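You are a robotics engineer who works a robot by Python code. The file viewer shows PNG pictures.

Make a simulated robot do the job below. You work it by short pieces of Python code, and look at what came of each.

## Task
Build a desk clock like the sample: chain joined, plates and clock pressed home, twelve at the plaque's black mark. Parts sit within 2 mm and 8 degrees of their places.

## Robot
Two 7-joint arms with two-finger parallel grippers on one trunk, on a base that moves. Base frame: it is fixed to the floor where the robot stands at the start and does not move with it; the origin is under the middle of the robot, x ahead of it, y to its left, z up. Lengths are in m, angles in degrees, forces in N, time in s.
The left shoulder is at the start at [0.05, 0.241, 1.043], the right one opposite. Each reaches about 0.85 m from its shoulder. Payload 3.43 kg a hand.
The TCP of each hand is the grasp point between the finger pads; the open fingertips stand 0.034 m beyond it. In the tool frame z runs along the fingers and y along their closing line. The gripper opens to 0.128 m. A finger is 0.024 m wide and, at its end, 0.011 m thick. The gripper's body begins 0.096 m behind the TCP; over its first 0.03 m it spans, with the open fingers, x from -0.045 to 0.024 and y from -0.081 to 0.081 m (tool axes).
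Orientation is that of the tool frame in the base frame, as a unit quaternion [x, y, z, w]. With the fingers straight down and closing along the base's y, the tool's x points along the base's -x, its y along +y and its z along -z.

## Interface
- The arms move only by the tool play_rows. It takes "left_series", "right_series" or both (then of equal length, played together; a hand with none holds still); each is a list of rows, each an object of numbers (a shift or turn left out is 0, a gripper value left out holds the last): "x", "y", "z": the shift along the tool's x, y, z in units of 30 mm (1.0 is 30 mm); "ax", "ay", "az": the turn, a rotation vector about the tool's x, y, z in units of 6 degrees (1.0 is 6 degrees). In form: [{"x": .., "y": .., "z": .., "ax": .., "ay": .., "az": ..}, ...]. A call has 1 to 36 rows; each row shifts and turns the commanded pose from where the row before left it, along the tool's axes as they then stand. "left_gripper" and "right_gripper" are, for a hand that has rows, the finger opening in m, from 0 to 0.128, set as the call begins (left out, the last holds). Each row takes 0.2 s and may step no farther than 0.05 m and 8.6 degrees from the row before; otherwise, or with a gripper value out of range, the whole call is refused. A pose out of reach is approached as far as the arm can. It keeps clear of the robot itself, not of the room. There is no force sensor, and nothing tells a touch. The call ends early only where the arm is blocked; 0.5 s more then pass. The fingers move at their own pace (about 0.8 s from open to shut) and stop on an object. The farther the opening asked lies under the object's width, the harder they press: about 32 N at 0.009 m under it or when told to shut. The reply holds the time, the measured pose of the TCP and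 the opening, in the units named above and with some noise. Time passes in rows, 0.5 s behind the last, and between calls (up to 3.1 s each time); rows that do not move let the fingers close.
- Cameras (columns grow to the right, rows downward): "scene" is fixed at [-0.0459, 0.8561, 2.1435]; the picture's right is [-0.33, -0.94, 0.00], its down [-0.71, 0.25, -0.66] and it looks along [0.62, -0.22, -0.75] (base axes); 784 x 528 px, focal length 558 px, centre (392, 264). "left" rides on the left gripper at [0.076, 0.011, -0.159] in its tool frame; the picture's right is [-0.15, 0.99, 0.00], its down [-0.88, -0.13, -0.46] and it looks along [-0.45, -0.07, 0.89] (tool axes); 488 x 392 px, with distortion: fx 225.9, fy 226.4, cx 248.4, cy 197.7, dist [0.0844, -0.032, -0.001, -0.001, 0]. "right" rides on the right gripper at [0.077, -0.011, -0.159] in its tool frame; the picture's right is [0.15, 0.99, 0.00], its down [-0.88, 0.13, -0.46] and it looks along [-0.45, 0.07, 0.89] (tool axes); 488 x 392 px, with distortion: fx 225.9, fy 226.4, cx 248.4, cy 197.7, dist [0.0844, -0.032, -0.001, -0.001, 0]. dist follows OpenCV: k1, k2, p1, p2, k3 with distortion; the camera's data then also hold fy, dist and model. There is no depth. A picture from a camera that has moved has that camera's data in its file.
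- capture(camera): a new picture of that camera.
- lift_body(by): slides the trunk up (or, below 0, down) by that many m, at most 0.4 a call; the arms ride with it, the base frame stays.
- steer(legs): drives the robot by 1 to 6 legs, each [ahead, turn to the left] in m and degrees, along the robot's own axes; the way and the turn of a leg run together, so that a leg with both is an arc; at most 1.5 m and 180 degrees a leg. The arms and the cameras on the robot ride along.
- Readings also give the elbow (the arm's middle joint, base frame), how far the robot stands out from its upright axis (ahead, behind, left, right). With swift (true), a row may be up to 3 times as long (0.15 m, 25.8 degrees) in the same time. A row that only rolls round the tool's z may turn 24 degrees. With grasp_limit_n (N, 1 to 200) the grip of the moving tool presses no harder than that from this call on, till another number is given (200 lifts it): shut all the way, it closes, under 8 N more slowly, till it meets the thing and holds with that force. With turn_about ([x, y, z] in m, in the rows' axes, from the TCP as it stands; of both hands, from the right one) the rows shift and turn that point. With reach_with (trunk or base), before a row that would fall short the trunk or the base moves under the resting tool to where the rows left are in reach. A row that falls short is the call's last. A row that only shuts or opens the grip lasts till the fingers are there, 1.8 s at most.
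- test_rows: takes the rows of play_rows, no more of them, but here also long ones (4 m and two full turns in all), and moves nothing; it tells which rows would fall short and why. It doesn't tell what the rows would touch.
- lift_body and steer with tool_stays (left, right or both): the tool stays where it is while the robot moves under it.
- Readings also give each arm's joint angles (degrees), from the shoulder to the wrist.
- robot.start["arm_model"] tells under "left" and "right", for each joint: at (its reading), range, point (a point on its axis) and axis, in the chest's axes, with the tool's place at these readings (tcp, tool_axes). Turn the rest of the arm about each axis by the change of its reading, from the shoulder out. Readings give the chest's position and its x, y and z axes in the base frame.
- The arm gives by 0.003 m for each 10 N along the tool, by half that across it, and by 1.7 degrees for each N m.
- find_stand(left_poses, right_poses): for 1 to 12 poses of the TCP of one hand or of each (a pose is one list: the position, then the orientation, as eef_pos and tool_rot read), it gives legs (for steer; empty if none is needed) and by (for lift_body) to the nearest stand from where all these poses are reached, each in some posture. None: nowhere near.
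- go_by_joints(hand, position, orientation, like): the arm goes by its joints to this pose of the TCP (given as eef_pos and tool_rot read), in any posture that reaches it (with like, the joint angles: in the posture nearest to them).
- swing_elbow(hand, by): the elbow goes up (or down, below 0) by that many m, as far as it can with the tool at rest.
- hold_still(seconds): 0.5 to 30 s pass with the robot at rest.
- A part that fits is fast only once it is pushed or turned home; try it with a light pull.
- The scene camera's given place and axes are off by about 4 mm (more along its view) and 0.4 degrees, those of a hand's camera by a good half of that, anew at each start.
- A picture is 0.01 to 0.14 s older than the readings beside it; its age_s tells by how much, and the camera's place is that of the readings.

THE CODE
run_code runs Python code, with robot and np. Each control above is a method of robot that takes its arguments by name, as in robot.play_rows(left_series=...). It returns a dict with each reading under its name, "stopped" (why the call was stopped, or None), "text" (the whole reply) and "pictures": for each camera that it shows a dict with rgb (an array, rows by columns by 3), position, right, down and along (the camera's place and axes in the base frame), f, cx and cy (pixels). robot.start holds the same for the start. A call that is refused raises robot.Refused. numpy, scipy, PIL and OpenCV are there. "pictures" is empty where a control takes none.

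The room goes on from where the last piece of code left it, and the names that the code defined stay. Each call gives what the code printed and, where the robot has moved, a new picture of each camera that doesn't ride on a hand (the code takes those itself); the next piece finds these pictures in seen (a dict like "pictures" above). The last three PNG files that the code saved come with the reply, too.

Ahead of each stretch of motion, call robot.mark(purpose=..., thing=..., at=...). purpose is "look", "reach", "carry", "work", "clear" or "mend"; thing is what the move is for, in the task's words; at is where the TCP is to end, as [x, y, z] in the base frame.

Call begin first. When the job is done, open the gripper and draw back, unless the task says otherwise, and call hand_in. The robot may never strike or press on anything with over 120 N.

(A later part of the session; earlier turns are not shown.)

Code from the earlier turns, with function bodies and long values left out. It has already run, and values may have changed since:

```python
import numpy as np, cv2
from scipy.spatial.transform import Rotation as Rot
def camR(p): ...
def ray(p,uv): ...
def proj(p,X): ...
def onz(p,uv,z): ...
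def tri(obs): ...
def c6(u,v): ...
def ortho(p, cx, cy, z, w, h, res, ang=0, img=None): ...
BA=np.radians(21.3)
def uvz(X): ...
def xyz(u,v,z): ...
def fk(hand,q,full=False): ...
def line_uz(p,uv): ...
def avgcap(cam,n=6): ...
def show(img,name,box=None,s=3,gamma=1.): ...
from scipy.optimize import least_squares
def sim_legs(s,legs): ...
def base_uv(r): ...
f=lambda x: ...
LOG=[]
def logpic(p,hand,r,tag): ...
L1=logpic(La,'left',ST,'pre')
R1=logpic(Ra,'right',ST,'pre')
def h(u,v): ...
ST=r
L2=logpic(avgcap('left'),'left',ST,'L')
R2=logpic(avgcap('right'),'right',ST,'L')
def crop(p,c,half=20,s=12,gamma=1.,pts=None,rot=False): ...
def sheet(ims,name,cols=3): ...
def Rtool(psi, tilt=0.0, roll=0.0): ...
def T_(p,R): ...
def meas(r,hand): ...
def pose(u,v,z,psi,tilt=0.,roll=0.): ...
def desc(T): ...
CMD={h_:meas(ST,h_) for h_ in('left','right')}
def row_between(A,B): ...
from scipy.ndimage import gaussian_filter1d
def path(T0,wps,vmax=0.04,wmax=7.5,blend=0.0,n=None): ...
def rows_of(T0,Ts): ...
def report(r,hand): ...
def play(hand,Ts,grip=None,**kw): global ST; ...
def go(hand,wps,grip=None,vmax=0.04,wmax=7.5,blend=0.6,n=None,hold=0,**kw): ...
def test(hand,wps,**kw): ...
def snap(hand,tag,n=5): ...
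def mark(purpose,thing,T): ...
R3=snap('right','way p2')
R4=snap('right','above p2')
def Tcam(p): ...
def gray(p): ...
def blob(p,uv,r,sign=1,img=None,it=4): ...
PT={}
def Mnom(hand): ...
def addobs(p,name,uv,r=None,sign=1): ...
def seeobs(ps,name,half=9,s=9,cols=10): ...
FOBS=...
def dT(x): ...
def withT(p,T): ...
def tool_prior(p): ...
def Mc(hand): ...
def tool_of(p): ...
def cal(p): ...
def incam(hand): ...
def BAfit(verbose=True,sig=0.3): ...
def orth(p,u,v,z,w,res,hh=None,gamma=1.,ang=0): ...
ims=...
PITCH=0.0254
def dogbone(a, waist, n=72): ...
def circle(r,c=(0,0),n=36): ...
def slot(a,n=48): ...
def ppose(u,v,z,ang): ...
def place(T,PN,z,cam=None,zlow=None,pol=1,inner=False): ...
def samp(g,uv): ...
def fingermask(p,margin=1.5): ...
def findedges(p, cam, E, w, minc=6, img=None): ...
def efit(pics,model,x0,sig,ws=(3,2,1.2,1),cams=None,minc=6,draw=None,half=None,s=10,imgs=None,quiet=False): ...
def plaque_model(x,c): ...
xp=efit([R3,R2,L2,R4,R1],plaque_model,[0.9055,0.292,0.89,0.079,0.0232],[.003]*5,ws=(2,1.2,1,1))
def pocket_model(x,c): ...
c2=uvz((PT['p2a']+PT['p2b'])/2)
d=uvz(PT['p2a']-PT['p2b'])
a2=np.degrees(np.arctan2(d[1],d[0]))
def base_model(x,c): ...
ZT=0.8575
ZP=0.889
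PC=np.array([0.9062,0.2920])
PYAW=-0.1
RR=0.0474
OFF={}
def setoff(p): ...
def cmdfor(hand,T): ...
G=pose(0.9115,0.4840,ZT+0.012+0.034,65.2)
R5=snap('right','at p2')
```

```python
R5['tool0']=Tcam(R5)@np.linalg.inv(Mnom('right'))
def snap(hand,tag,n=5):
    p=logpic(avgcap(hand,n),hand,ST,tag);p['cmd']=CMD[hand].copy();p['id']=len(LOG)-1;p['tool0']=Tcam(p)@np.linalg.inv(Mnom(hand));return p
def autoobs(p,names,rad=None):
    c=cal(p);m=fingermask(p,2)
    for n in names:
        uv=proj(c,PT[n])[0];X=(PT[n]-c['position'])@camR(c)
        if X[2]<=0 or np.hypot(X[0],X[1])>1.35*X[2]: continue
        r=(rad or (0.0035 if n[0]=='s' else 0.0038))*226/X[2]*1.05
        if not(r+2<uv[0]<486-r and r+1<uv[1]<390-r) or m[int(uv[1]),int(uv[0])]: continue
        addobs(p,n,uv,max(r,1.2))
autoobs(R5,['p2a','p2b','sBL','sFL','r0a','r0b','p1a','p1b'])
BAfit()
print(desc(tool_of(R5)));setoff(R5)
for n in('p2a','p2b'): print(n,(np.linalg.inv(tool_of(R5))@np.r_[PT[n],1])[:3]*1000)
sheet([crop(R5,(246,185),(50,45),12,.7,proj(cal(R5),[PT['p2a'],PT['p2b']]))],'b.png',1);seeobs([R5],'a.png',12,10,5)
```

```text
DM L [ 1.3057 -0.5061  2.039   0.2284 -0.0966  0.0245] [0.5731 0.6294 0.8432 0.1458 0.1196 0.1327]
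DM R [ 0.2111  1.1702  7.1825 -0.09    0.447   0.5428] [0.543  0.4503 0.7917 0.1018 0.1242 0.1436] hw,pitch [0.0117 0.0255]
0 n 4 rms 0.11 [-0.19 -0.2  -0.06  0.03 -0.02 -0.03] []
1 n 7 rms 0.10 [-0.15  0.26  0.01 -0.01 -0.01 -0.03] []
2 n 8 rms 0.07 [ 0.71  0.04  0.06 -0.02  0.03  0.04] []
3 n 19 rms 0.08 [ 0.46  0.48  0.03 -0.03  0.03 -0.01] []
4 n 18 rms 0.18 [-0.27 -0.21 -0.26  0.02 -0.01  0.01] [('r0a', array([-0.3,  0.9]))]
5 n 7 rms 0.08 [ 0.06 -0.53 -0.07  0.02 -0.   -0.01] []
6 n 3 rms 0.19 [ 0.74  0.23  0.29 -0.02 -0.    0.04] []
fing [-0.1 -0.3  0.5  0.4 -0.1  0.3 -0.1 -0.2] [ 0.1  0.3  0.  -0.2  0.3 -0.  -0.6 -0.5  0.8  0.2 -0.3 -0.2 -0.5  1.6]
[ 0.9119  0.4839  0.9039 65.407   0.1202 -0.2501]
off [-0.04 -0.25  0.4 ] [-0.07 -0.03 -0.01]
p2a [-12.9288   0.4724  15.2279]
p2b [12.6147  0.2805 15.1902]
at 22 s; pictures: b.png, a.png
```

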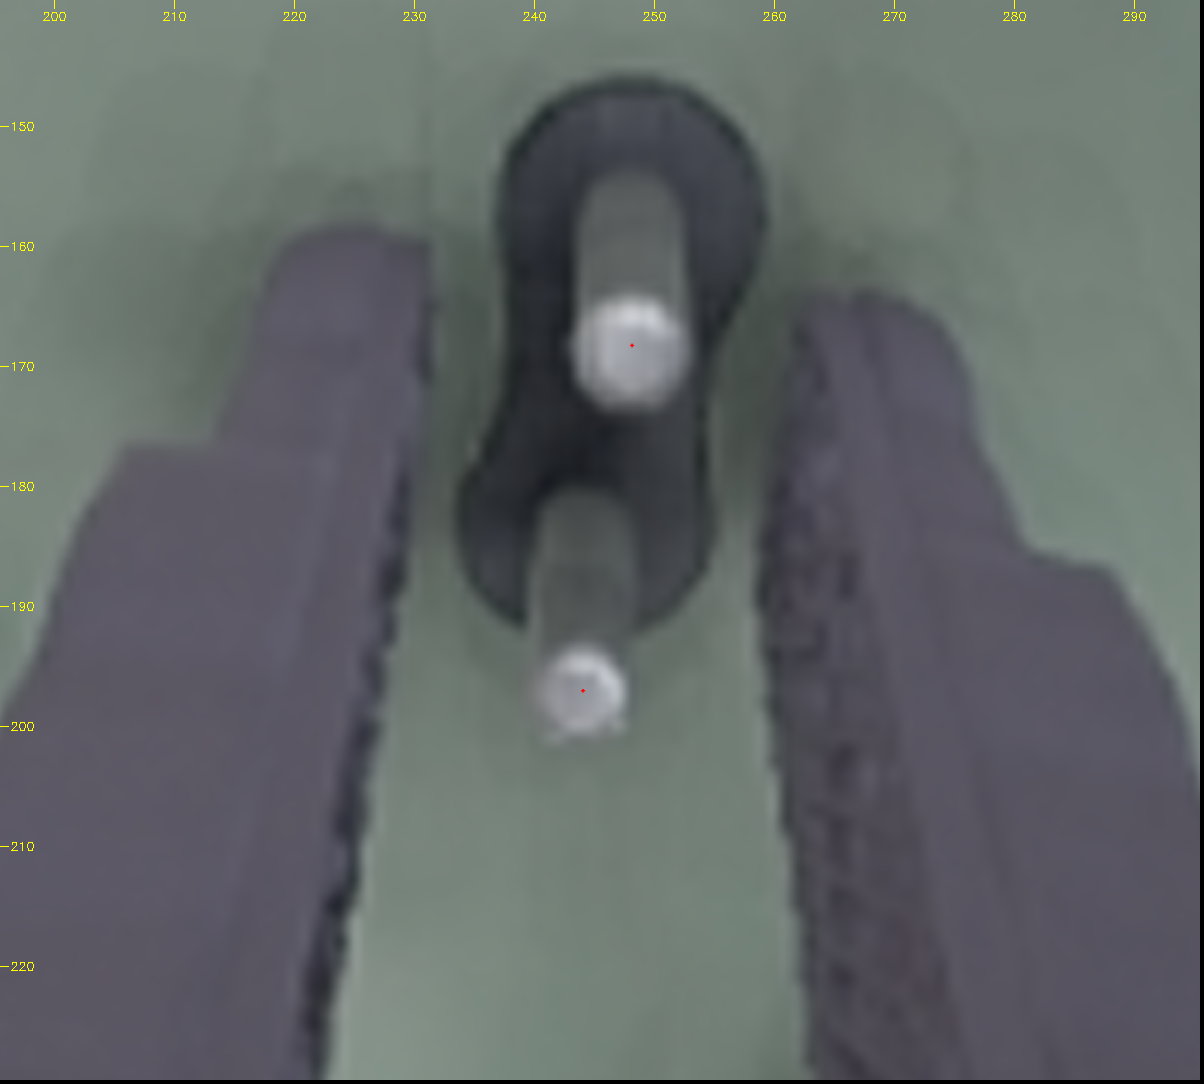

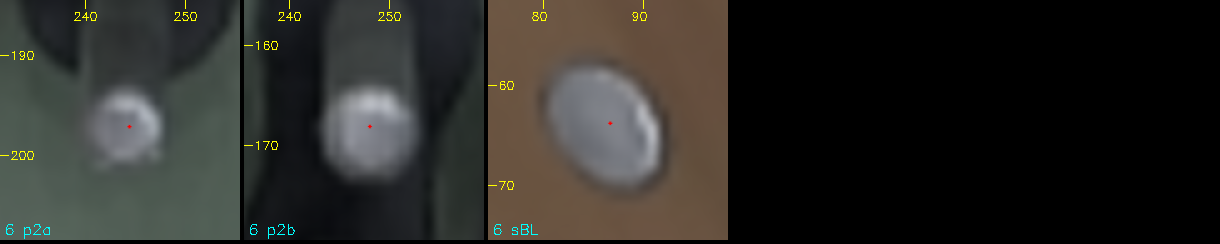

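```python
def shut(hand,w=0.0,force=20): return play(hand,[CMD[hand]],grip=w,grasp_limit_n=force)
shut('right')
R6=snap('right','hold p2')
sheet([crop(R6,(246,185),(50,45),12,.7)],'b.png',1)
```

```text
right t 23.0 meas [ 0.9126  0.4844  0.9037 65.3761  0.0881 -0.2407] | meas-cmd mm [0.7 0.3 0.2] deg [-0.04 -0.08 -0.05] grip 0.0066 q [102.9, -10.2, -111.0, 85.0, 105.5, -68.4, -10.2] chest z 1.1838 stopped None
   ["right joints allow a turn about the tool's z of: [130.0, -160.0]"]
at 23 s; pictures: scene, b.png
```

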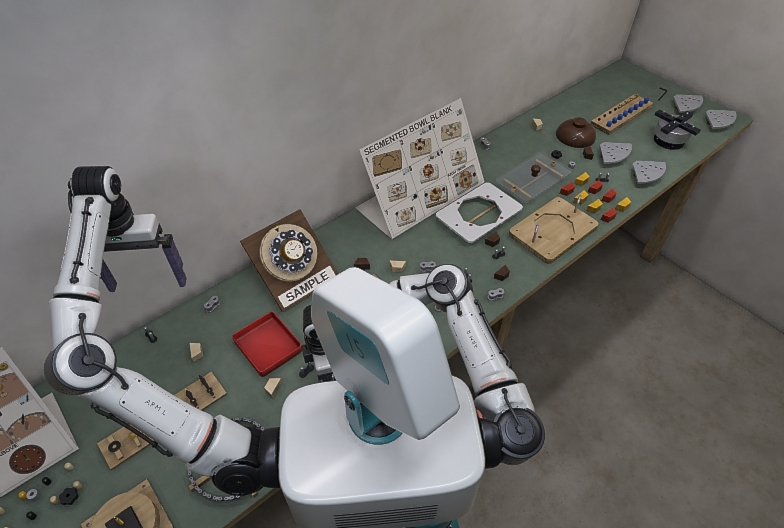

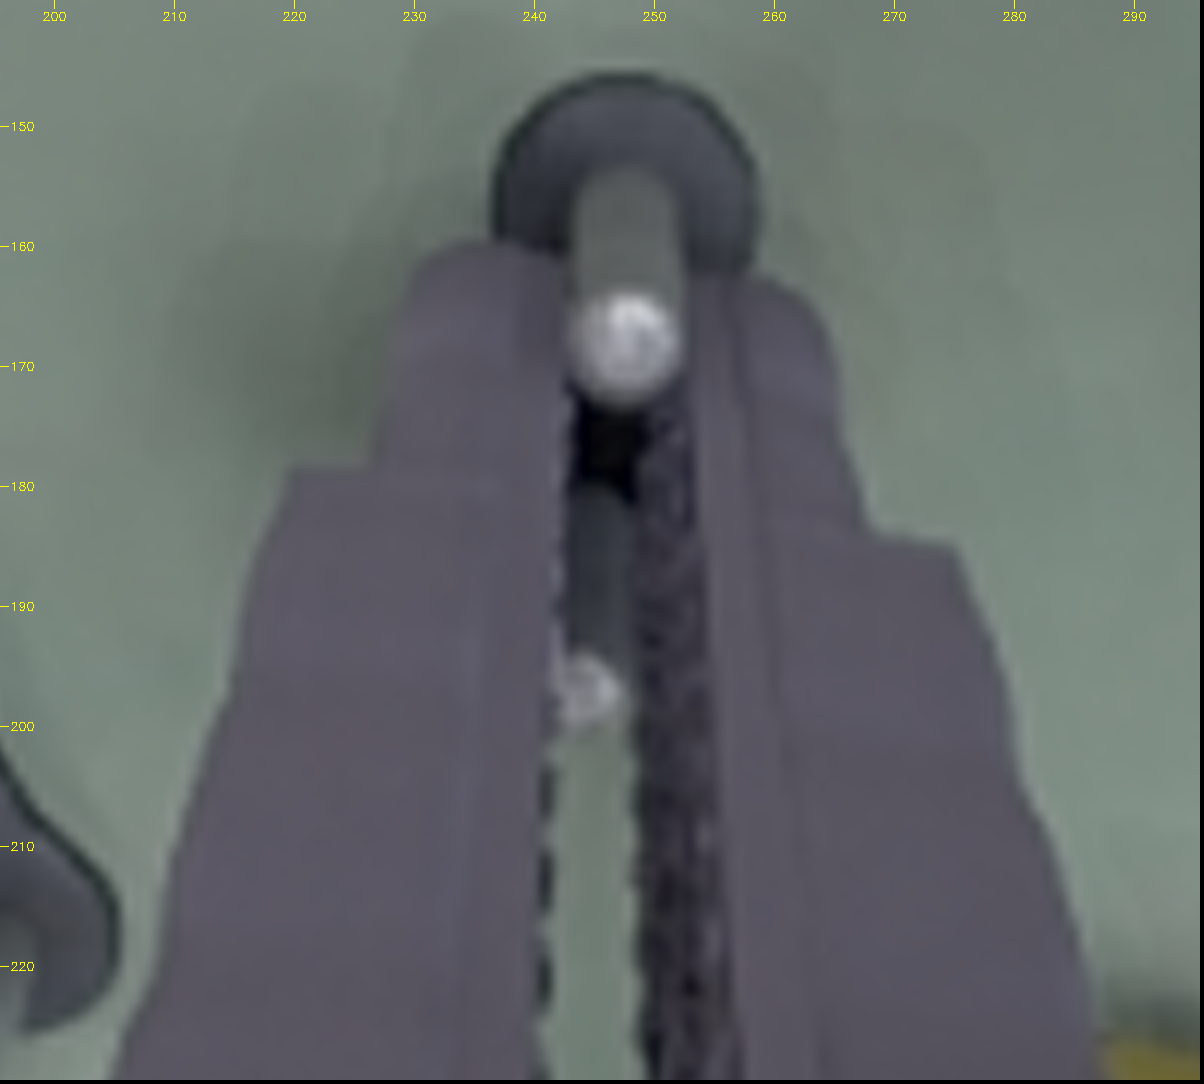

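```python
def ringpos(a,r=RR): a=np.radians(a+PYAW);return PC+r*np.array([np.cos(a),np.sin(a)])
def raised(T,dz): T=T.copy();T[2,3]+=dz;return T
HB=0.9039-ZT
tg=pose(*ringpos(165),ZP-0.002+HB,75+PYAW)
mark('carry','pin link',tg)
go('right',[raised(CMD['right'],0.06),cmdfor('right',raised(tg,0.032)),cmdfor('right',raised(tg,0.012))],vmax=0.03)
R7=snap('right','hover 165');show(R7['rgb'],'a.png',None,3)
sheet([crop(R7,(246,165),(50,45),12,.7)],'b.png',1)
```

```text
right t 25.6 meas [ 0.8607  0.3042  0.9459 74.7767  0.1617 -0.0086] | meas-cmd mm [ 0.2 -0.4  0.9] deg [-0.13  0.1  -0.06] grip 0.0066 q [108.1, 21.5, -111.6, 101.6, 104.3, -72.6, -34.9] chest z 1.182 stopped None
   ["right joints allow a turn about the tool's z of: [230.0, -140.0]"]
at 26 s; pictures: scene, a.png, b.png
```

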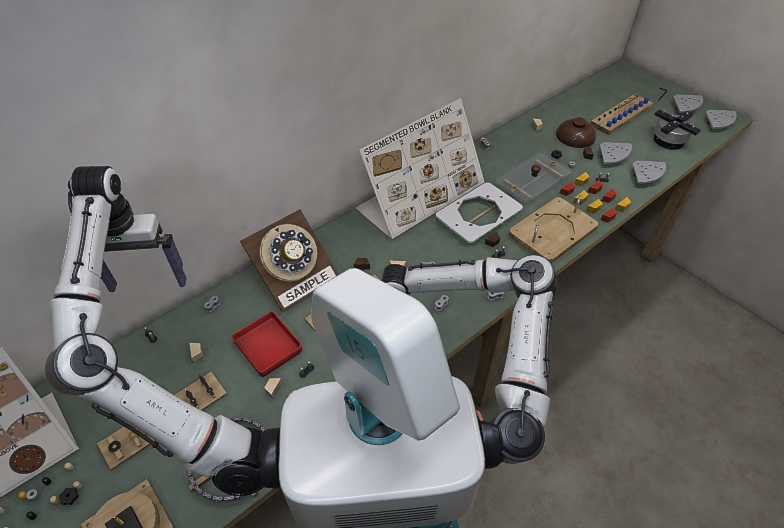

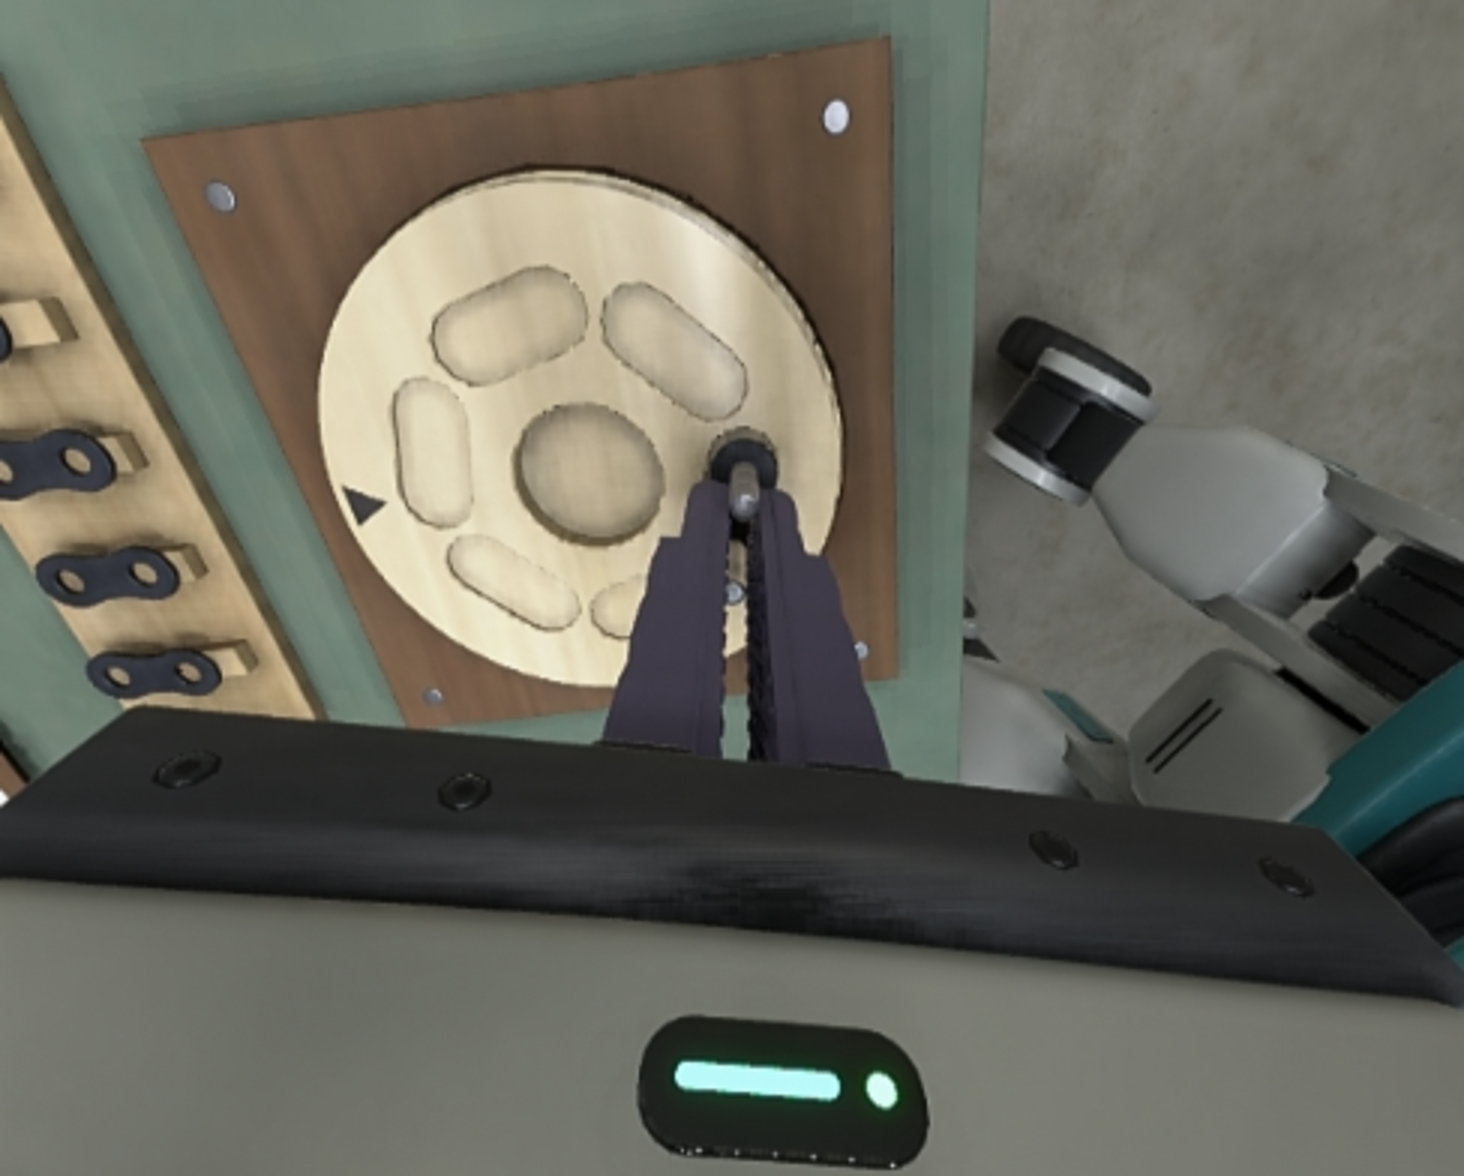

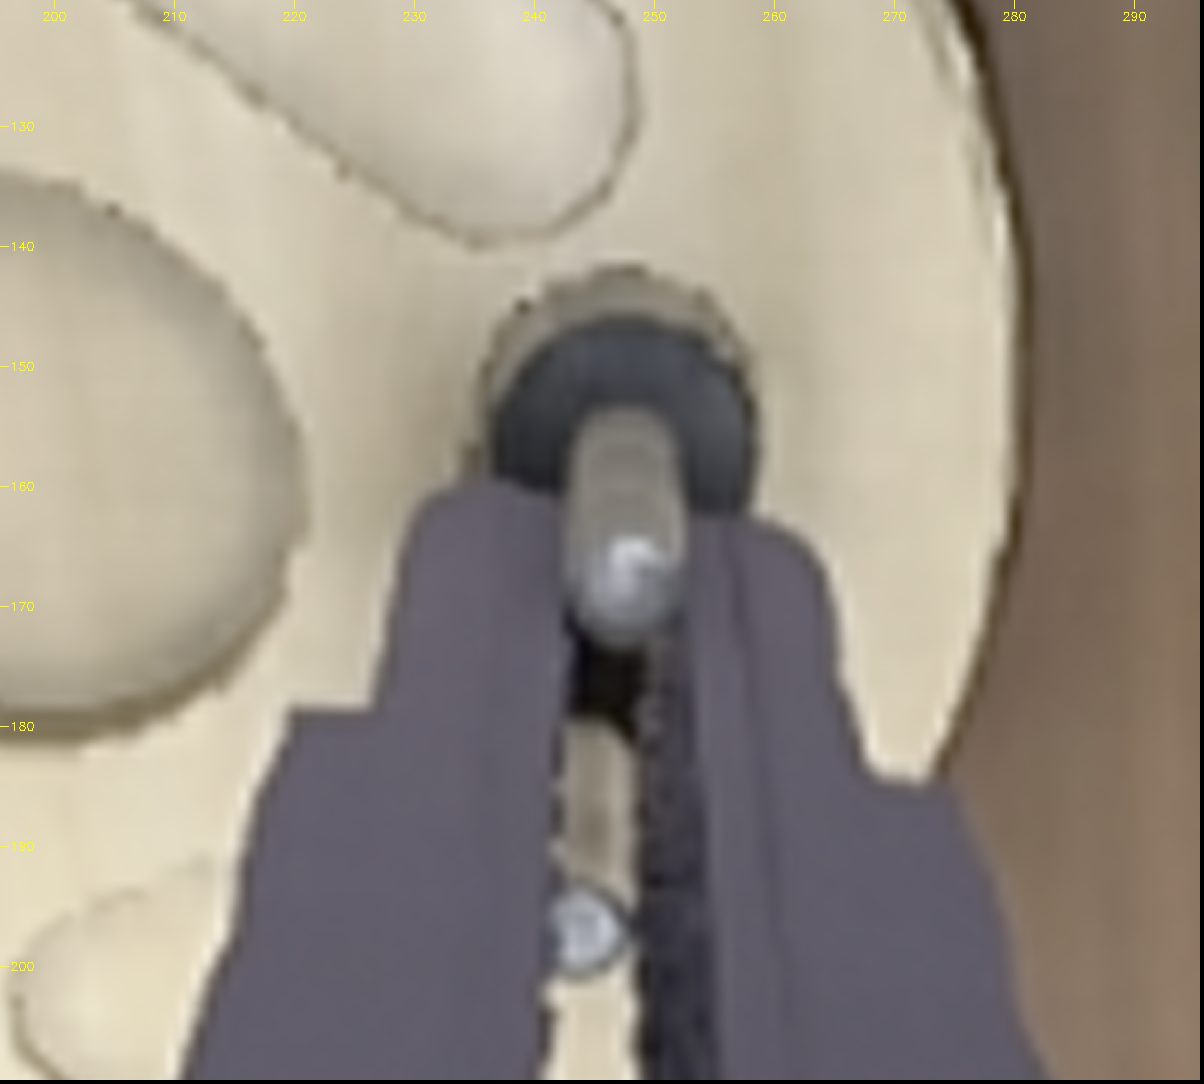

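```python
autoobs(R7,['sBL','sFL','sBR','sFR']+['r%d%s'%(j,c) for j in range(6) for c in 'ab'])
FOBS['right']+=[(.0257,1,-1,(231.3,159.5)),(.0257,1,1,(262.4,163.9))]
BAfit()
print([(n,uvz(PT[n])) for n in('sBL','sFL','sBR','sFR')],uvz(np.mean([PT[n] for n in('sBL','sFL','sBR','sFR')],0)))
xp=efit([R7,R3,R2,L2,R4],plaque_model,xp,[.003]*5,ws=(2,1.2,1,1))
xp1=efit([R7],plaque_model,xp,[.003,.003,1e-5,.003,.003],ws=(2,1.2,1,1),draw='b.png')
xk=efit([R7],pocket_model,[xp[0],xp[1],0,0.0474,0.011],[.002,.002,2,.002,.002],ws=(2,1.2,1),minc=3,draw='a.png')
def held_model(x,c):
    # link frame in the tool frame: x, y, z of its underside, yaw
    T=T_(x[:3],Rot.from_euler('z',np.radians(x[3])).as_matrix()@np.diag([1.,-1,-1]));E=place(T,dogbone(0.0102,0.0162,144),0.0025,c,0.);return E[E[:,0]>0.008]
for p in (R5,R6,R7): efit([p],held_model,[0,0,HB,0],[.002,.002,1e-5,.3],ws=(2,1),cams=[incam('right')])
setoff(R7);print(desc(tool_of(R7)))
```

```text
DM L [ 1.0575 -0.4654  1.8993  0.2338 -0.0331  0.0081] [0.5377 0.6265 0.8449 0.1443 0.1071 0.1258]
DM R [ 0.527   0.8919  7.149  -0.1609  0.3742  0.5183] [0.4734 0.4057 0.7799 0.0926 0.108  0.1326] hw,pitch [0.0117 0.0255]
0 n 4 rms 0.10 [-0.13 -0.27 -0.06  0.03 -0.01 -0.03] []
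1 n 7 rms 0.09 [ 0.15  0.37  0.01 -0.02  0.01 -0.04] []
2 n 8 rms 0.09 [ 0.65  0.08  0.03 -0.02  0.02  0.03] []
3 n 19 rms 0.08 [ 0.62  0.6   0.04 -0.04  0.04 -0.01] []
4 n 18 rms 0.19 [ 0.02 -0.48 -0.24  0.03  0.   -0.01] [('r0a', array([-0.3,  0.9]))]
5 n 7 rms 0.10 [ 0.46 -0.88 -0.01  0.03 -0.   -0.01] []
6 n 3 rms 0.25 [ 1.09 -0.1   0.49 -0.03 -0.01  0.06] []
8 n 8 rms 0.28 [-0.82  0.03 -0.18 -0.   -0.04  0.02] [('sBL', array([-1. ,  0.4]))]
fing [-0.  -0.4  0.5  0.4 -0.1  0.3 -0.1 -0.1] [ 0.1  0.3 -0.  -0.2  0.2  0.  -0.6 -0.5  0.8  0.2 -0.3 -0.1 -0.5  1.7  1.2  0.2 -0.3 -0.1]
[('sBL', array([0.9916, 0.3762, 0.8724])), ('sFL', array([0.8216, 0.3766, 0.8724])), ('sBR', array([0.9909, 0.2068, 0.8724])), ('sFR', array([0.8211, 0.2071, 0.8725]))] [0.9063 0.2917 0.8724]
fit [0.9068 0.2918 0.889  0.0789 0.0236] sd [0.     0.     0.0001 0.     0.0001] n 658 med px 0.20
fit [0.9067 0.2923 0.889  0.0791 0.024 ] sd [0.     0.0001 0.     0.0001 0.0001] n 120 med px 0.11
fit [ 0.9064  0.2919 -0.2429  0.0473  0.0105] sd [0.     0.0001 0.0598 0.     0.    ] n 198 med px 0.20
Traceback (most recent call last):
  File "code26", line 12, in <module>
    for p in (R5,R6,R7): efit([p],held_model,[0,0,HB,0],[.002,.002,1e-5,.3],ws=(2,1),cams=[incam('right')])
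                         ~~~~^^^^^^^^^^^^^^^^^^^^^^^^^^^^^^^^^^^^^^^^^^^^^^^^^^^^^^^^^^^^^^^^^^^^^^^^^^^^^^
  File "code21", line 57, in efit
    so=least_squares(res,(x-x0)/sig,loss='cauchy',f_scale=max(1.,w),diff_step=None);x=x0+so.x*sig
  File "code21", line 56, in res
    return np.concatenate([((proj(c,model(x_,c)[ok,:3])-e[ok])*n[ok]).sum(1)/.25 for c,(e,n,ok) in zip(cams,F)]+[y])
                                    ~~~~~~~~~~~^^^^^^^
IndexError: boolean index did not match indexed array along axis 0; size of axis is 48 but size of corresponding boolean axis is 50
at 26 s; pictures: b.png, a.png
```

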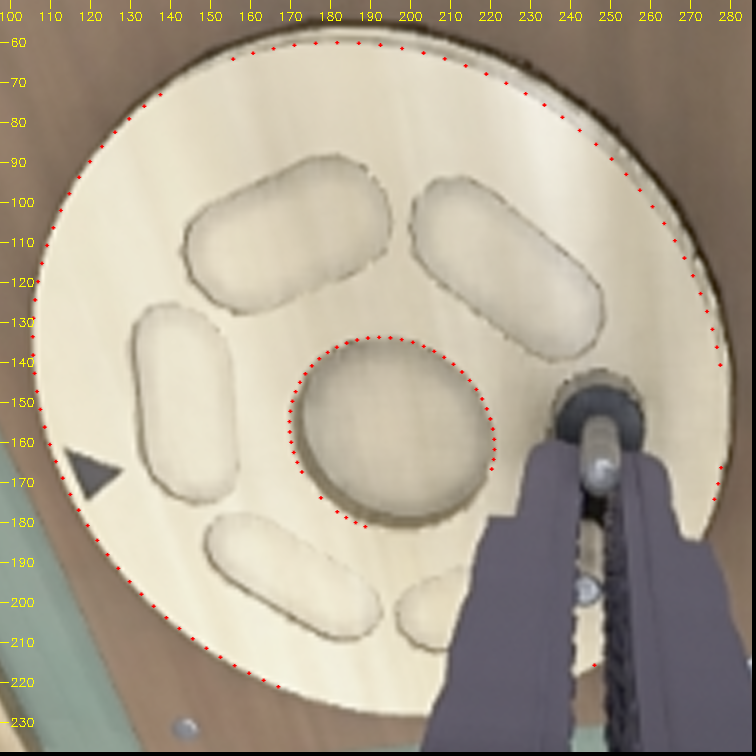

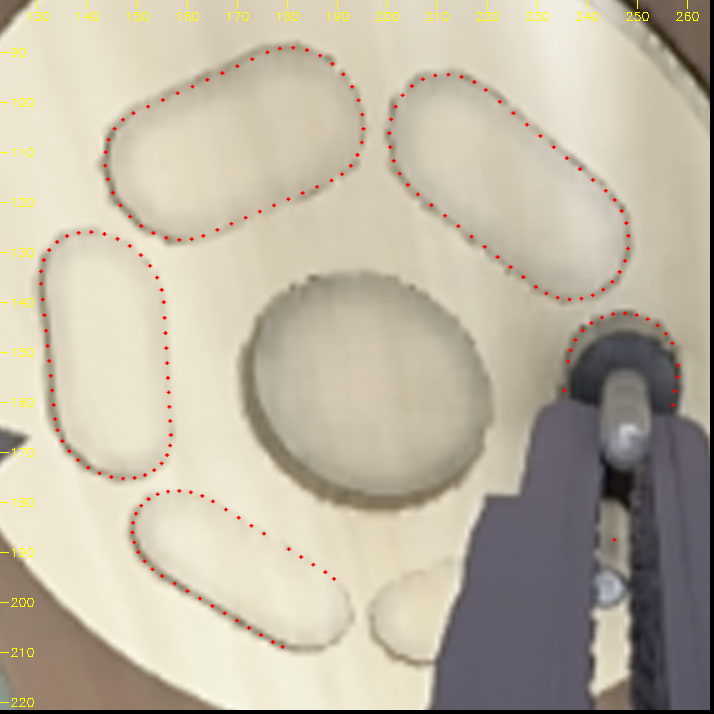

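```python
c=incam('right')
def onplane(c,uv,ax,val): v=ray(c,uv);t=(val-c['position'][ax])/v[:,ax];return c['position']+v*t[:,None]
print(onplane(c,[(219.5,178.5),(226.5,178.5),(229.5,163),(215,187),(204,229),(201,245),(275.5,185),(267.5,183.5),(264,166),(287,228)],0,0.012)*1000)
def fingermask(p,margin=1.5):
    c=incam(p['hand']);m=np.zeros((392,488),np.uint8);g=p['grip']/2
    for sy in(-1,1):
        for z0,z1,t0,t1,w0,w1 in[(0.034,-0.012,.011,.011,.012,.012),(-0.012,-0.085,.016,.016,.012,.012)]:
            B=[[sx*w,sy*(g+k_*t),z] for z,t,w in((z0,t0,w0),(z1,t1,w1)) for sx in(-1,1) for k_ in(0,1)]
            cv2.fillConvexPoly(m,cv2.convexHull(np.round(proj(c,B)*16).astype(np.int32)),255,8,4)
    body=[(0,268),(45,235),(440,275),(488,315),(488,392),(0,392)] if p['hand']=='right' else [(0,330),(60,277),(450,232),(488,255),(488,392),(0,392)]
    cv2.fillPoly(m,[np.array(body,np.int32)],255)
    return cv2.distanceTransform(255-m,cv2.DIST_L2,5)<=margin
for p in LOG: p.pop('mask',None)
DB=dogbone(0.0102,0.0162,144);NEAR=DB[0][:,0]>0.009
def heldT(x): return T_(x[:3],Rot.from_euler('z',np.radians(x[3])).as_matrix()@np.diag([1.,-1,-1]))
def held_model(x,c): return place(heldT(x),DB,0.0025,c,0.)[NEAR]
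for p in (R5,R6,R7): xh=efit([p],held_model,[0,0,HB,0],[.002,.002,1e-5,.3],ws=(2,1),cams=[incam('right')],draw='b.png',half=25,s=20)
setoff(R7);print(desc(tool_of(R7)))
im=R7['rgb'].copy();im[R7['mask']]*=0.6;show(im,'a.png',None,2)
```

```text
[[ 12.     -19.4328 -10.7042]
 [ 12.     -14.8019  -9.1323]
 [ 12.     -14.832   23.6977]
 [ 12.     -20.7603 -24.9256]
 [ 12.     -20.2021 -69.6503]
 [ 12.     -19.5829 -80.5475]
 [ 12.      19.4431  -9.4739]
 [ 12.      13.8581  -8.6229]
 [ 12.      14.0031  27.8633]
 [ 12.      19.0301 -61.3059]]
fit [-0.0005  0.0006  0.0464  0.0028] sd [0.0001 0.0001 0.     0.2999] n 48 med px 0.06
fit [-0.0003  0.0001  0.0464  0.0006] sd [0.0001 0.0001 0.     0.2998] n 44 med px 0.07
fit [-0.0005  0.0003  0.0464  0.0016] sd [0.0001 0.0001 0.     0.2999] n 43 med px 0.15
off [-0.04 -0.59  0.73] [ 0.03 -0.02 -0.11]
[ 0.8604  0.304   0.9457 74.7929  0.0999  0.0334]
at 26 s; pictures: b.png, a.png
```

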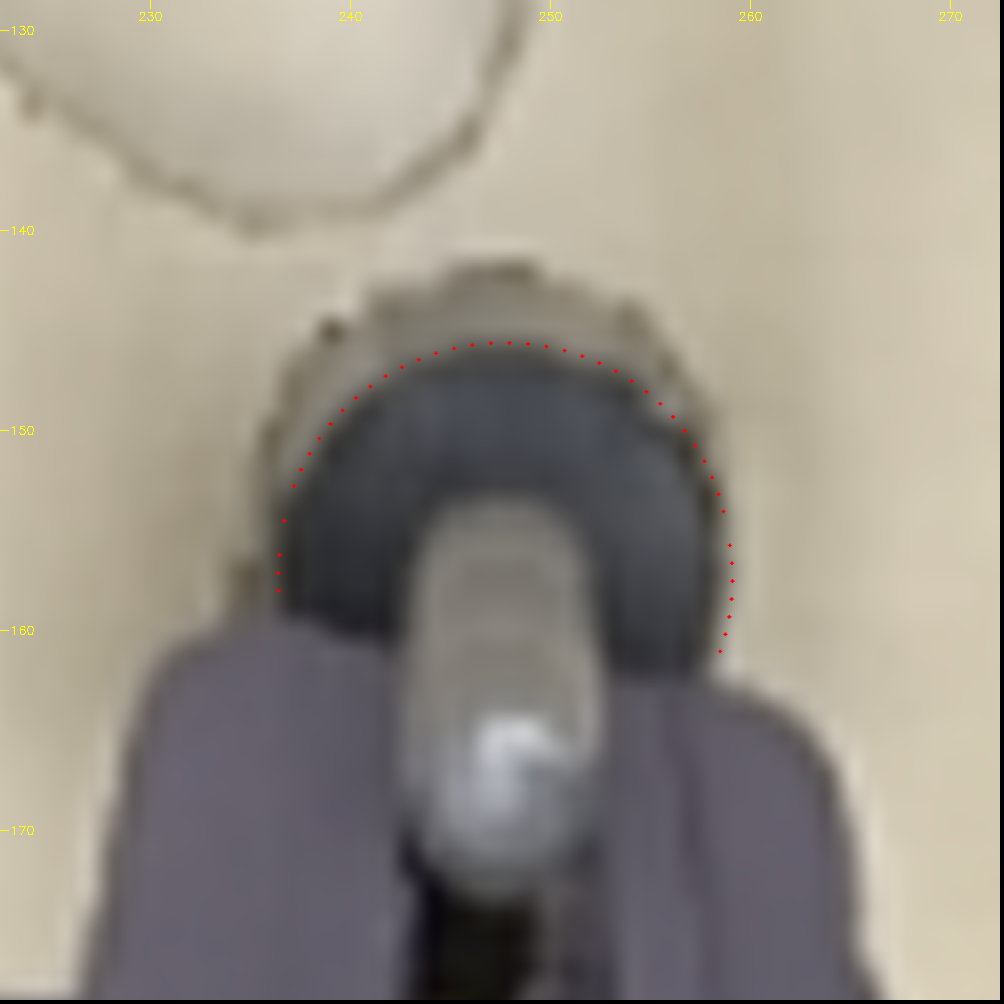

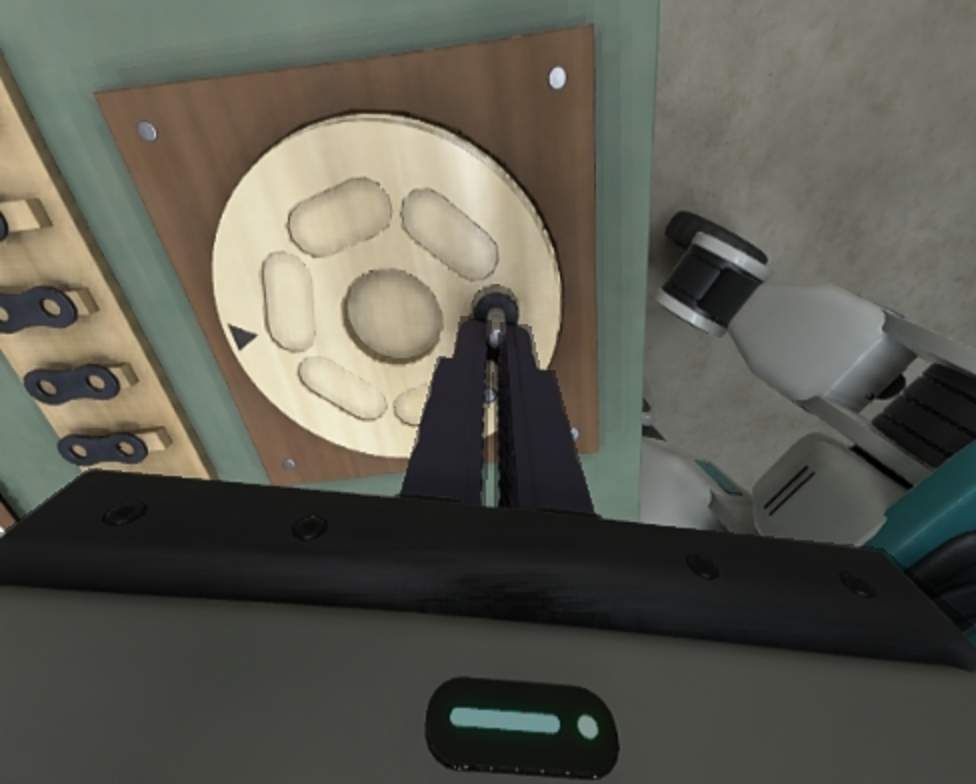

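```python
PC=np.array([0.9064,0.2919]);PYAW=-0.2
H=heldT([-0.00035,0.0001,HB,0])
def tool_for(Tpart,H): return Tpart@np.linalg.inv(H)
# part frame x along tool x means heading psi+180
tg=tool_for(ppose(*ringpos(165),ZP-0.0035,75+PYAW+180),H);print(desc(tg))
C=cmdfor('right',tg)
play('right',[raised(C,0.008),raised(C,0.004),raised(C,0.0015),C])
R8=snap('right','seat 165')
autoobs(R8,['sBL','sFL','sBR','sFR']);BAfit(0);print(desc(tool_of(R8)),desc(R8['tool0']))
xk=efit([R8],pocket_model,[*PC,0,0.0474,0.0105],[.002,.002,2,.002,.002],ws=(1.2,1),minc=3)
efit([R8],held_model,[0,0,HB,0],[.002,.002,1e-5,.3],ws=(2,1),cams=[incam('right')])
sheet([crop(R8,(246,165),(40,35),14,.7)],'b.png',1)
```

```text
[ 0.8607  0.304   0.9319 74.8    -0.      0.    ]
right t 26.6 meas [ 0.861   0.3045  0.9323 74.7767  0.1617 -0.0086] | meas-cmd mm [ 0.3 -0.   1.1] deg [-0.14  0.2  -0.02] grip 0.0066 q [107.1, 20.7, -113.3, 101.4, 103.1, -70.6, -34.5] chest z 1.1836 stopped None
   ["right joints allow a turn about the tool's z of: [230.0, -140.0]"]
[ 0.8612  0.3041  0.9322 74.8097  0.1036 -0.0183] [ 0.8612  0.3036  0.9319 74.834   0.0751 -0.001 ]
fit [ 0.9064  0.2915 -0.1942  0.0473  0.0105] sd [0.     0.     0.0542 0.     0.    ] n 225 med px 0.24
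fit [0.0003 0.0003 0.0464 0.0016] sd [0.0001 0.0001 0.     0.2999] n 37 med px 0.18
at 27 s; pictures: scene, b.png
```

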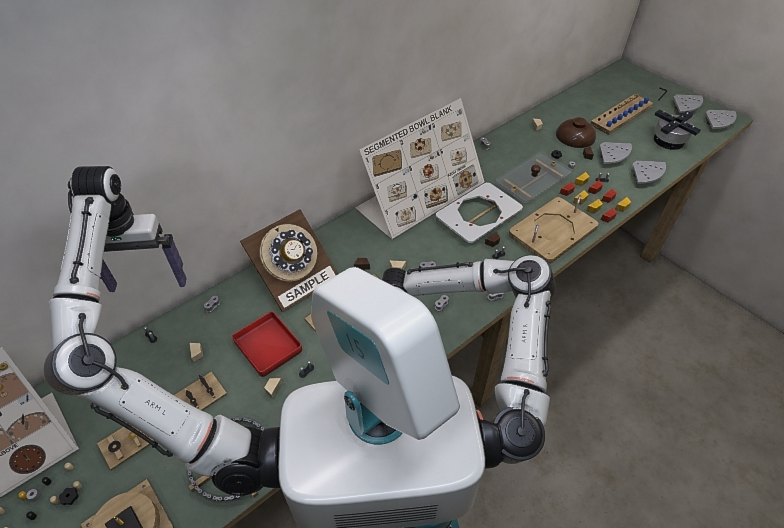

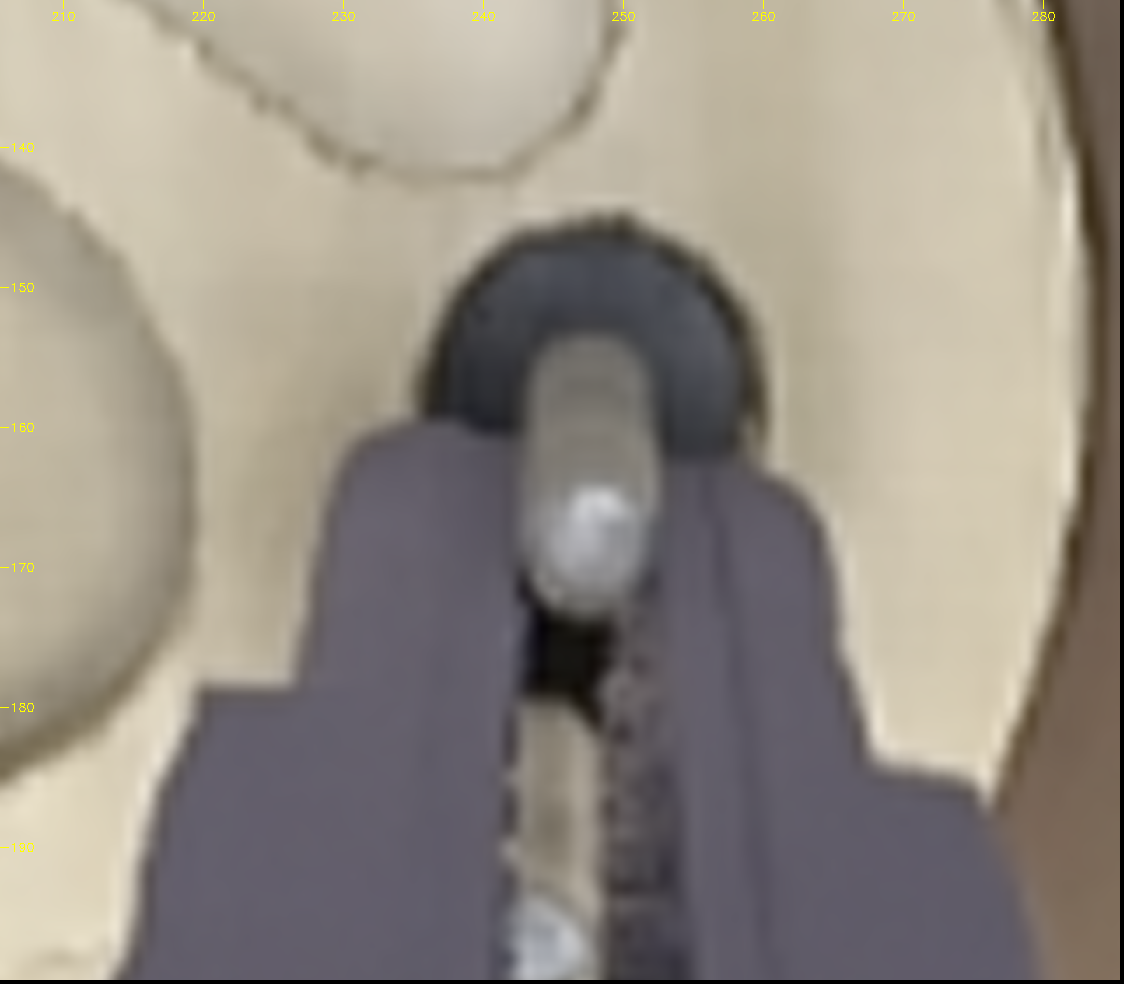

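```python
mark('clear','pin link',raised(CMD['right'],0.04))
shut('right',0.026)
R9=snap('right','released 165')
c1=uvz((PT['p1a']+PT['p1b'])/2);d=uvz(PT['p1a']-PT['p1b']);a1=np.degrees(np.arctan2(d[1],d[0]));print(c1,a1)
G=pose(c1[0],c1[1],ZT+0.0464,a1)
mark('reach','pin link',G)
go('right',[raised(CMD['right'],0.05),cmdfor('right',raised(G,0.075)),cmdfor('right',raised(G,0.035))],vmax=0.035)
R10=snap('right','above p1')
sheet([crop(R9,(246,175),(40,40),10,.7),crop(R10,(246,175),(40,40),10,.7,proj(cal(R10),[PT['p1a'],PT['p1b']]))],'b.png',2)
```

```text
right t 27.4 meas [ 0.8606  0.3061  0.9305 74.7767 -0.      0.    ] | meas-cmd mm [-0.1  1.5 -0.7] deg [-0.14  0.04 -0.02] grip 0.0258 q [107.1, 20.7, -113.4, 101.5, 103.0, -70.5, -34.3] chest z 1.1835 stopped None
   ["right joints allow a turn about the tool's z of: [230.0, -140.0]"]
[0.9772 0.5048 0.8882] 97.11651478411025
right t 30.4 meas [ 0.9753  0.5033  0.9565 96.9492  0.1968  0.1176] | meas-cmd mm [-1.9 -2.1 18.3] deg [-0.28  0.23  0.09] grip 0.0258 q [92.3, -17.7, -91.2, 62.7, 93.0, -89.3, -51.3] chest z 1.1837 stopped None
   ["right hand out of reach, approached as far as the arm can: row 10 (row 10: the arm would meet the robot's body; short by 0.008 m and 0.0 degrees)", "right joints allow a turn about the tool's z of: [60.0, -120.0]"]
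at 30 s; pictures: scene, b.png
```

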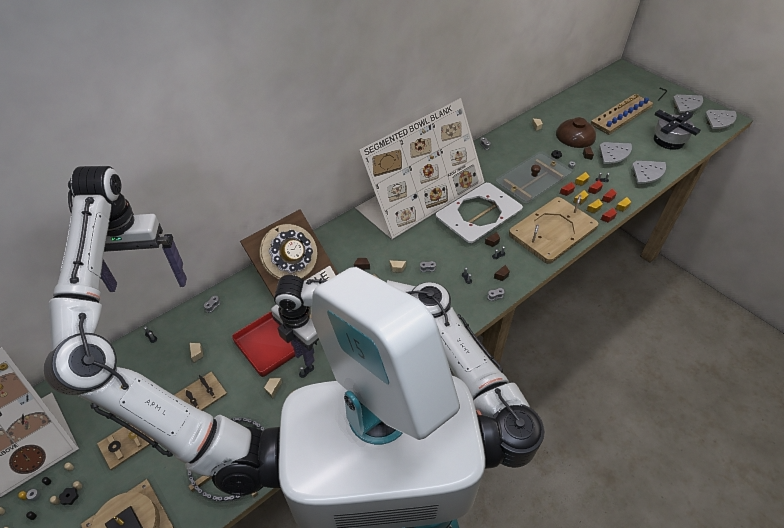

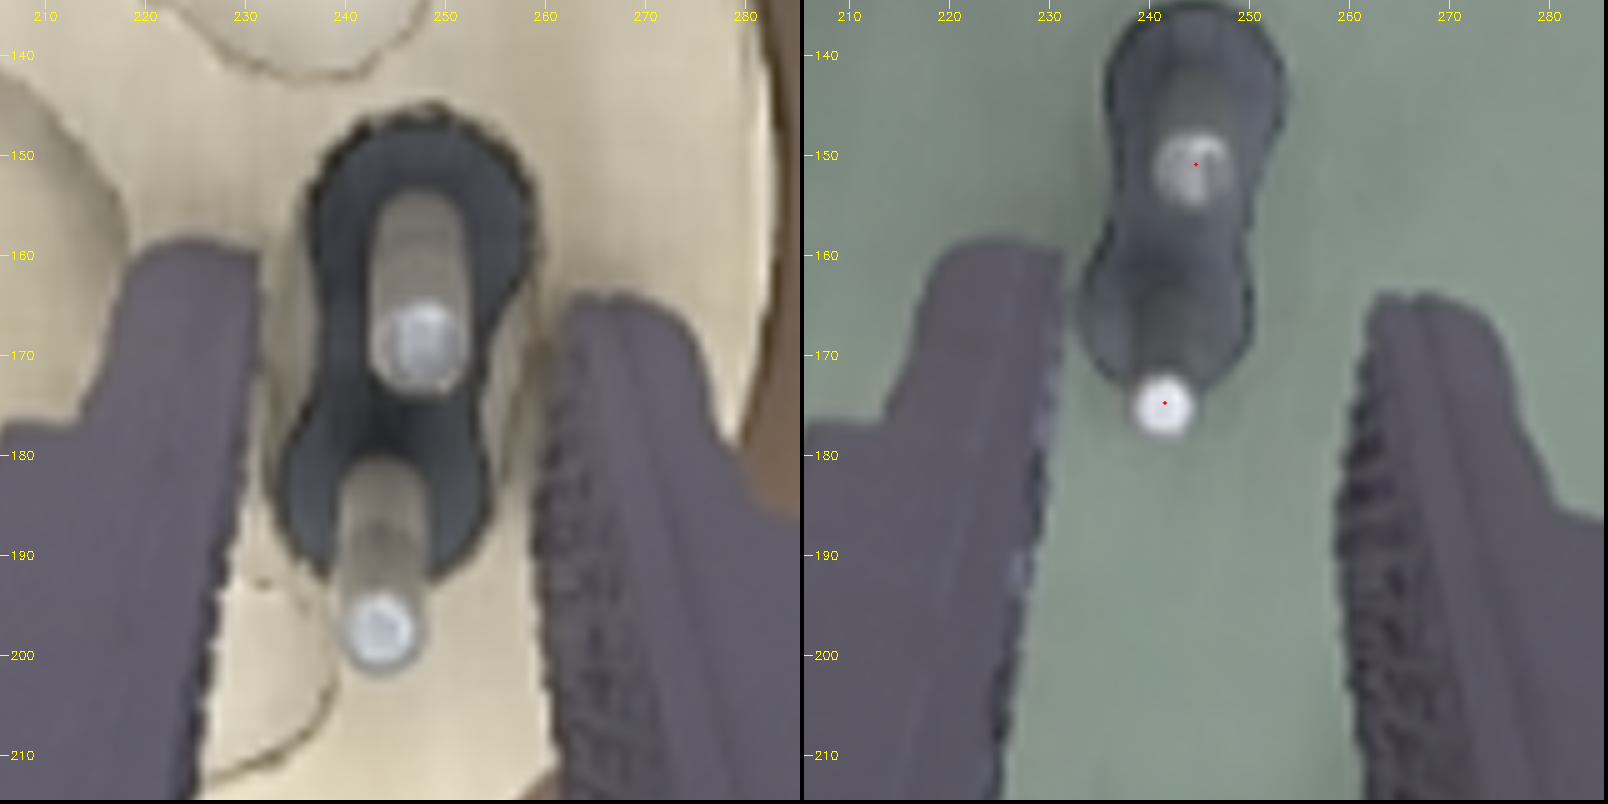

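```python
autoobs(R10,['p1a','p1b','sBL','sFL','r0a','r0b','r1a','r1b']);BAfit(0)
CMD['right']=tool_of(R10).copy();R10['cmd']=CMD['right'].copy();setoff(R10);print(desc(CMD['right']))
r=test('right',G,vmax=0.015);print(r.keys(),{k_:v for k_,v in r.items() if k_!='text'})
print(ST['right_elbow'],ST['chest position'],ST['trunk travel left (down, up)'])
def chestT(r): return T_(r['chest position'],np.array(r['chest axes']).T)
print(fk('right',ST['right_joint angles'],True)[2])
```

```text
off [0. 0. 0.] [0. 0. 0.]
[ 0.9752  0.5025  0.9565 96.8254  0.1904  0.0608]
5 right hand would fall short: row 2, 3, 4 (row 2: the arm would meet the robot's body; short by 0.014 m and 0.0 degrees; no clear posture reaches the last pose from here; it does with the base 0.1 m ahead and 0.0 to the left; it does with the tool turned by [7.0, -13.0, 0.0] degrees about the base axes; with reach_with the robot looks for a place from which the rows are in reach)
dict_keys(['stopped', 'text', 'right hand would fall short', 'pictures']) {'stopped': None, 'right hand would fall short': "row 2, 3, 4 (row 2: the arm would meet the robot's body; short by 0.014 m and 0.0 degrees; no clear posture reaches the last pose from here; it does with the base 0.1 m ahead and 0.0 to the left; it does with the tool turned by [7.0, -13.0, 0.0] degrees about the base axes; with reach_with the robot looks for a place from which the rows are in reach)", 'pictures': {}}
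[0.5879, 0.5579, 1.1933] [0.2896, 0.7569, 1.1837] [-0.353, 0.048]
[[ 0.05   -0.1767  0.    ]
 [ 0.05   -0.2411  0.    ]
 [ 0.1386 -0.2129  0.0036]
 [ 0.339  -0.1278  0.0112]
 [ 0.3748 -0.0365  0.011 ]
 [ 0.4089  0.1646  0.0086]
 [ 0.4087  0.1646 -0.0464]]
at 30 s; pictures: scene
```

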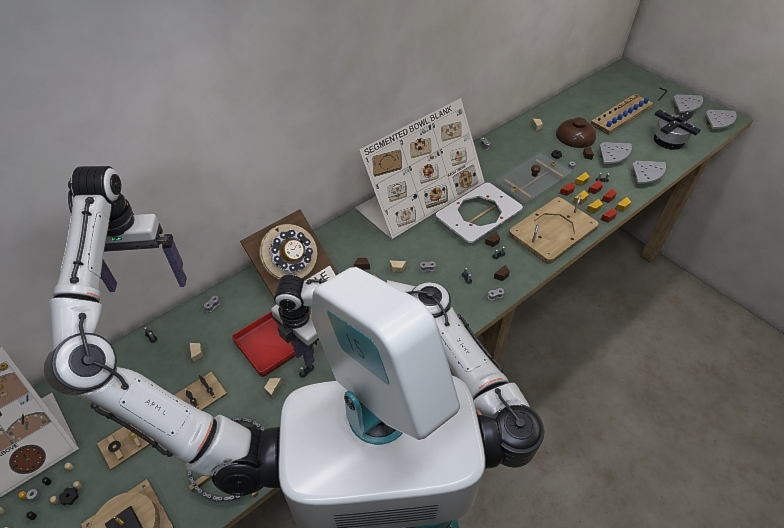

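```python
r=robot.lift_body(by=-0.08,tool_stays='right');ST=r;report(r,'right');print(r['left_eef_pos'])
R11=snap('right','above p1 b');autoobs(R11,['p1a','p1b','sBL','sFL','r0a','r0b','r1a','r1b']);BAfit(0)
CMD['right']=tool_of(R11).copy();R11['cmd']=CMD['right'].copy();setoff(R11);print(desc(CMD['right']))
x1=efit([R11,R10],base_model,[c1[0],c1[1],ZT,a1,0.0102,0.0162,0.0025],[.002,.002,1e-4,3,.001,.001,1e-5],ws=(2,1.2,1))
G=pose(x1[0],x1[1],ZT+0.0464,x1[3])
tg=pose(*ringpos(105),ZP-0.0035+HB,15+PYAW)
r=test('right',[G,raised(G,.06),raised(tg,.03),tg],vmax=0.03)
```

```text
right t 31.4 meas [ 0.9753  0.5032  0.957  96.851   0.2554  0.0195] | meas-cmd mm [0.1 0.7 0.5] deg [ 0.03  0.07 -0.04] grip 0.0258 q [95.0, -17.6, -91.2, 62.7, 95.7, -89.6, -51.4] chest z 1.168 stopped None
   ['right hand out of reach, approached as far as the arm can: row 1']
[0.7928, 1.0956, 1.269]
off [0. 0. 0.] [0. 0. 0.]
[ 0.9752  0.5024  0.957  96.7715  0.2272 -0.032 ]
fit [ 0.9774  0.5053  0.8575 96.7449  0.0104  0.0163  0.0025] sd [0.     0.0001 0.0001 0.2428 0.0001 0.0001 0.    ] n 120 med px 0.09
18 right hand would fall short: row 1, 2 (row 1: the arm would meet the robot's body; short by 0.012 m and 0.0 degrees; another posture of the arm reaches the last pose; with reach_with the robot looks for a place from which the rows are in reach)
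at 31 s; pictures: scene
```

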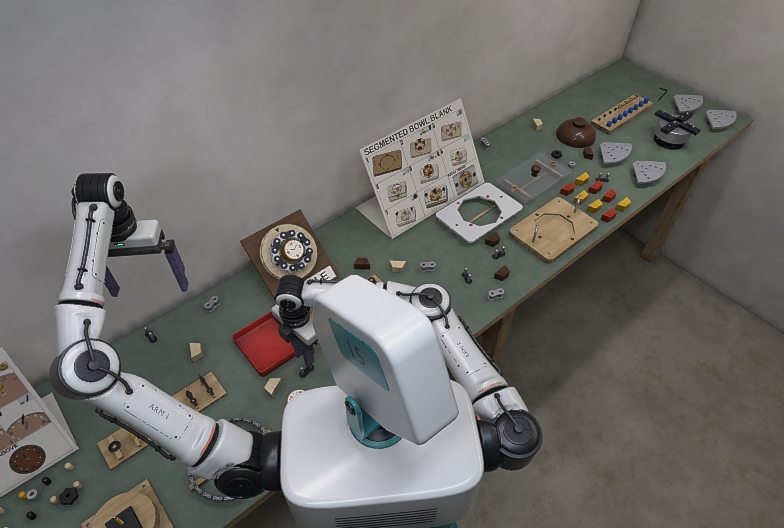

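```python
def gpose(u,v,ztip,psi,tilt=0.,back=0.):
    # fingertip middle (or the point 'back' behind it) at u,v,ztip
    R=Rtool(psi,tilt);return T_(xyz(u,v,ztip)-R[:,2]*(0.034-back),R)
for t in (4,6,8,10):
    G=gpose(x1[0],x1[1],ZT+0.021,x1[3],t,0.009)
    tg=gpose(*ringpos(105),ZP-0.0035+0.021,15+PYAW,t,0.009)
    print(t);r=test('right',[raised(G,0.035),G,raised(G,.06),raised(tg,.03),tg],vmax=0.02)
```

```text
4
20 every row is in reach
6
20 every row is in reach
8
20 every row is in reach
10
20 every row is in reach
at 31 s; pictures: scene
```

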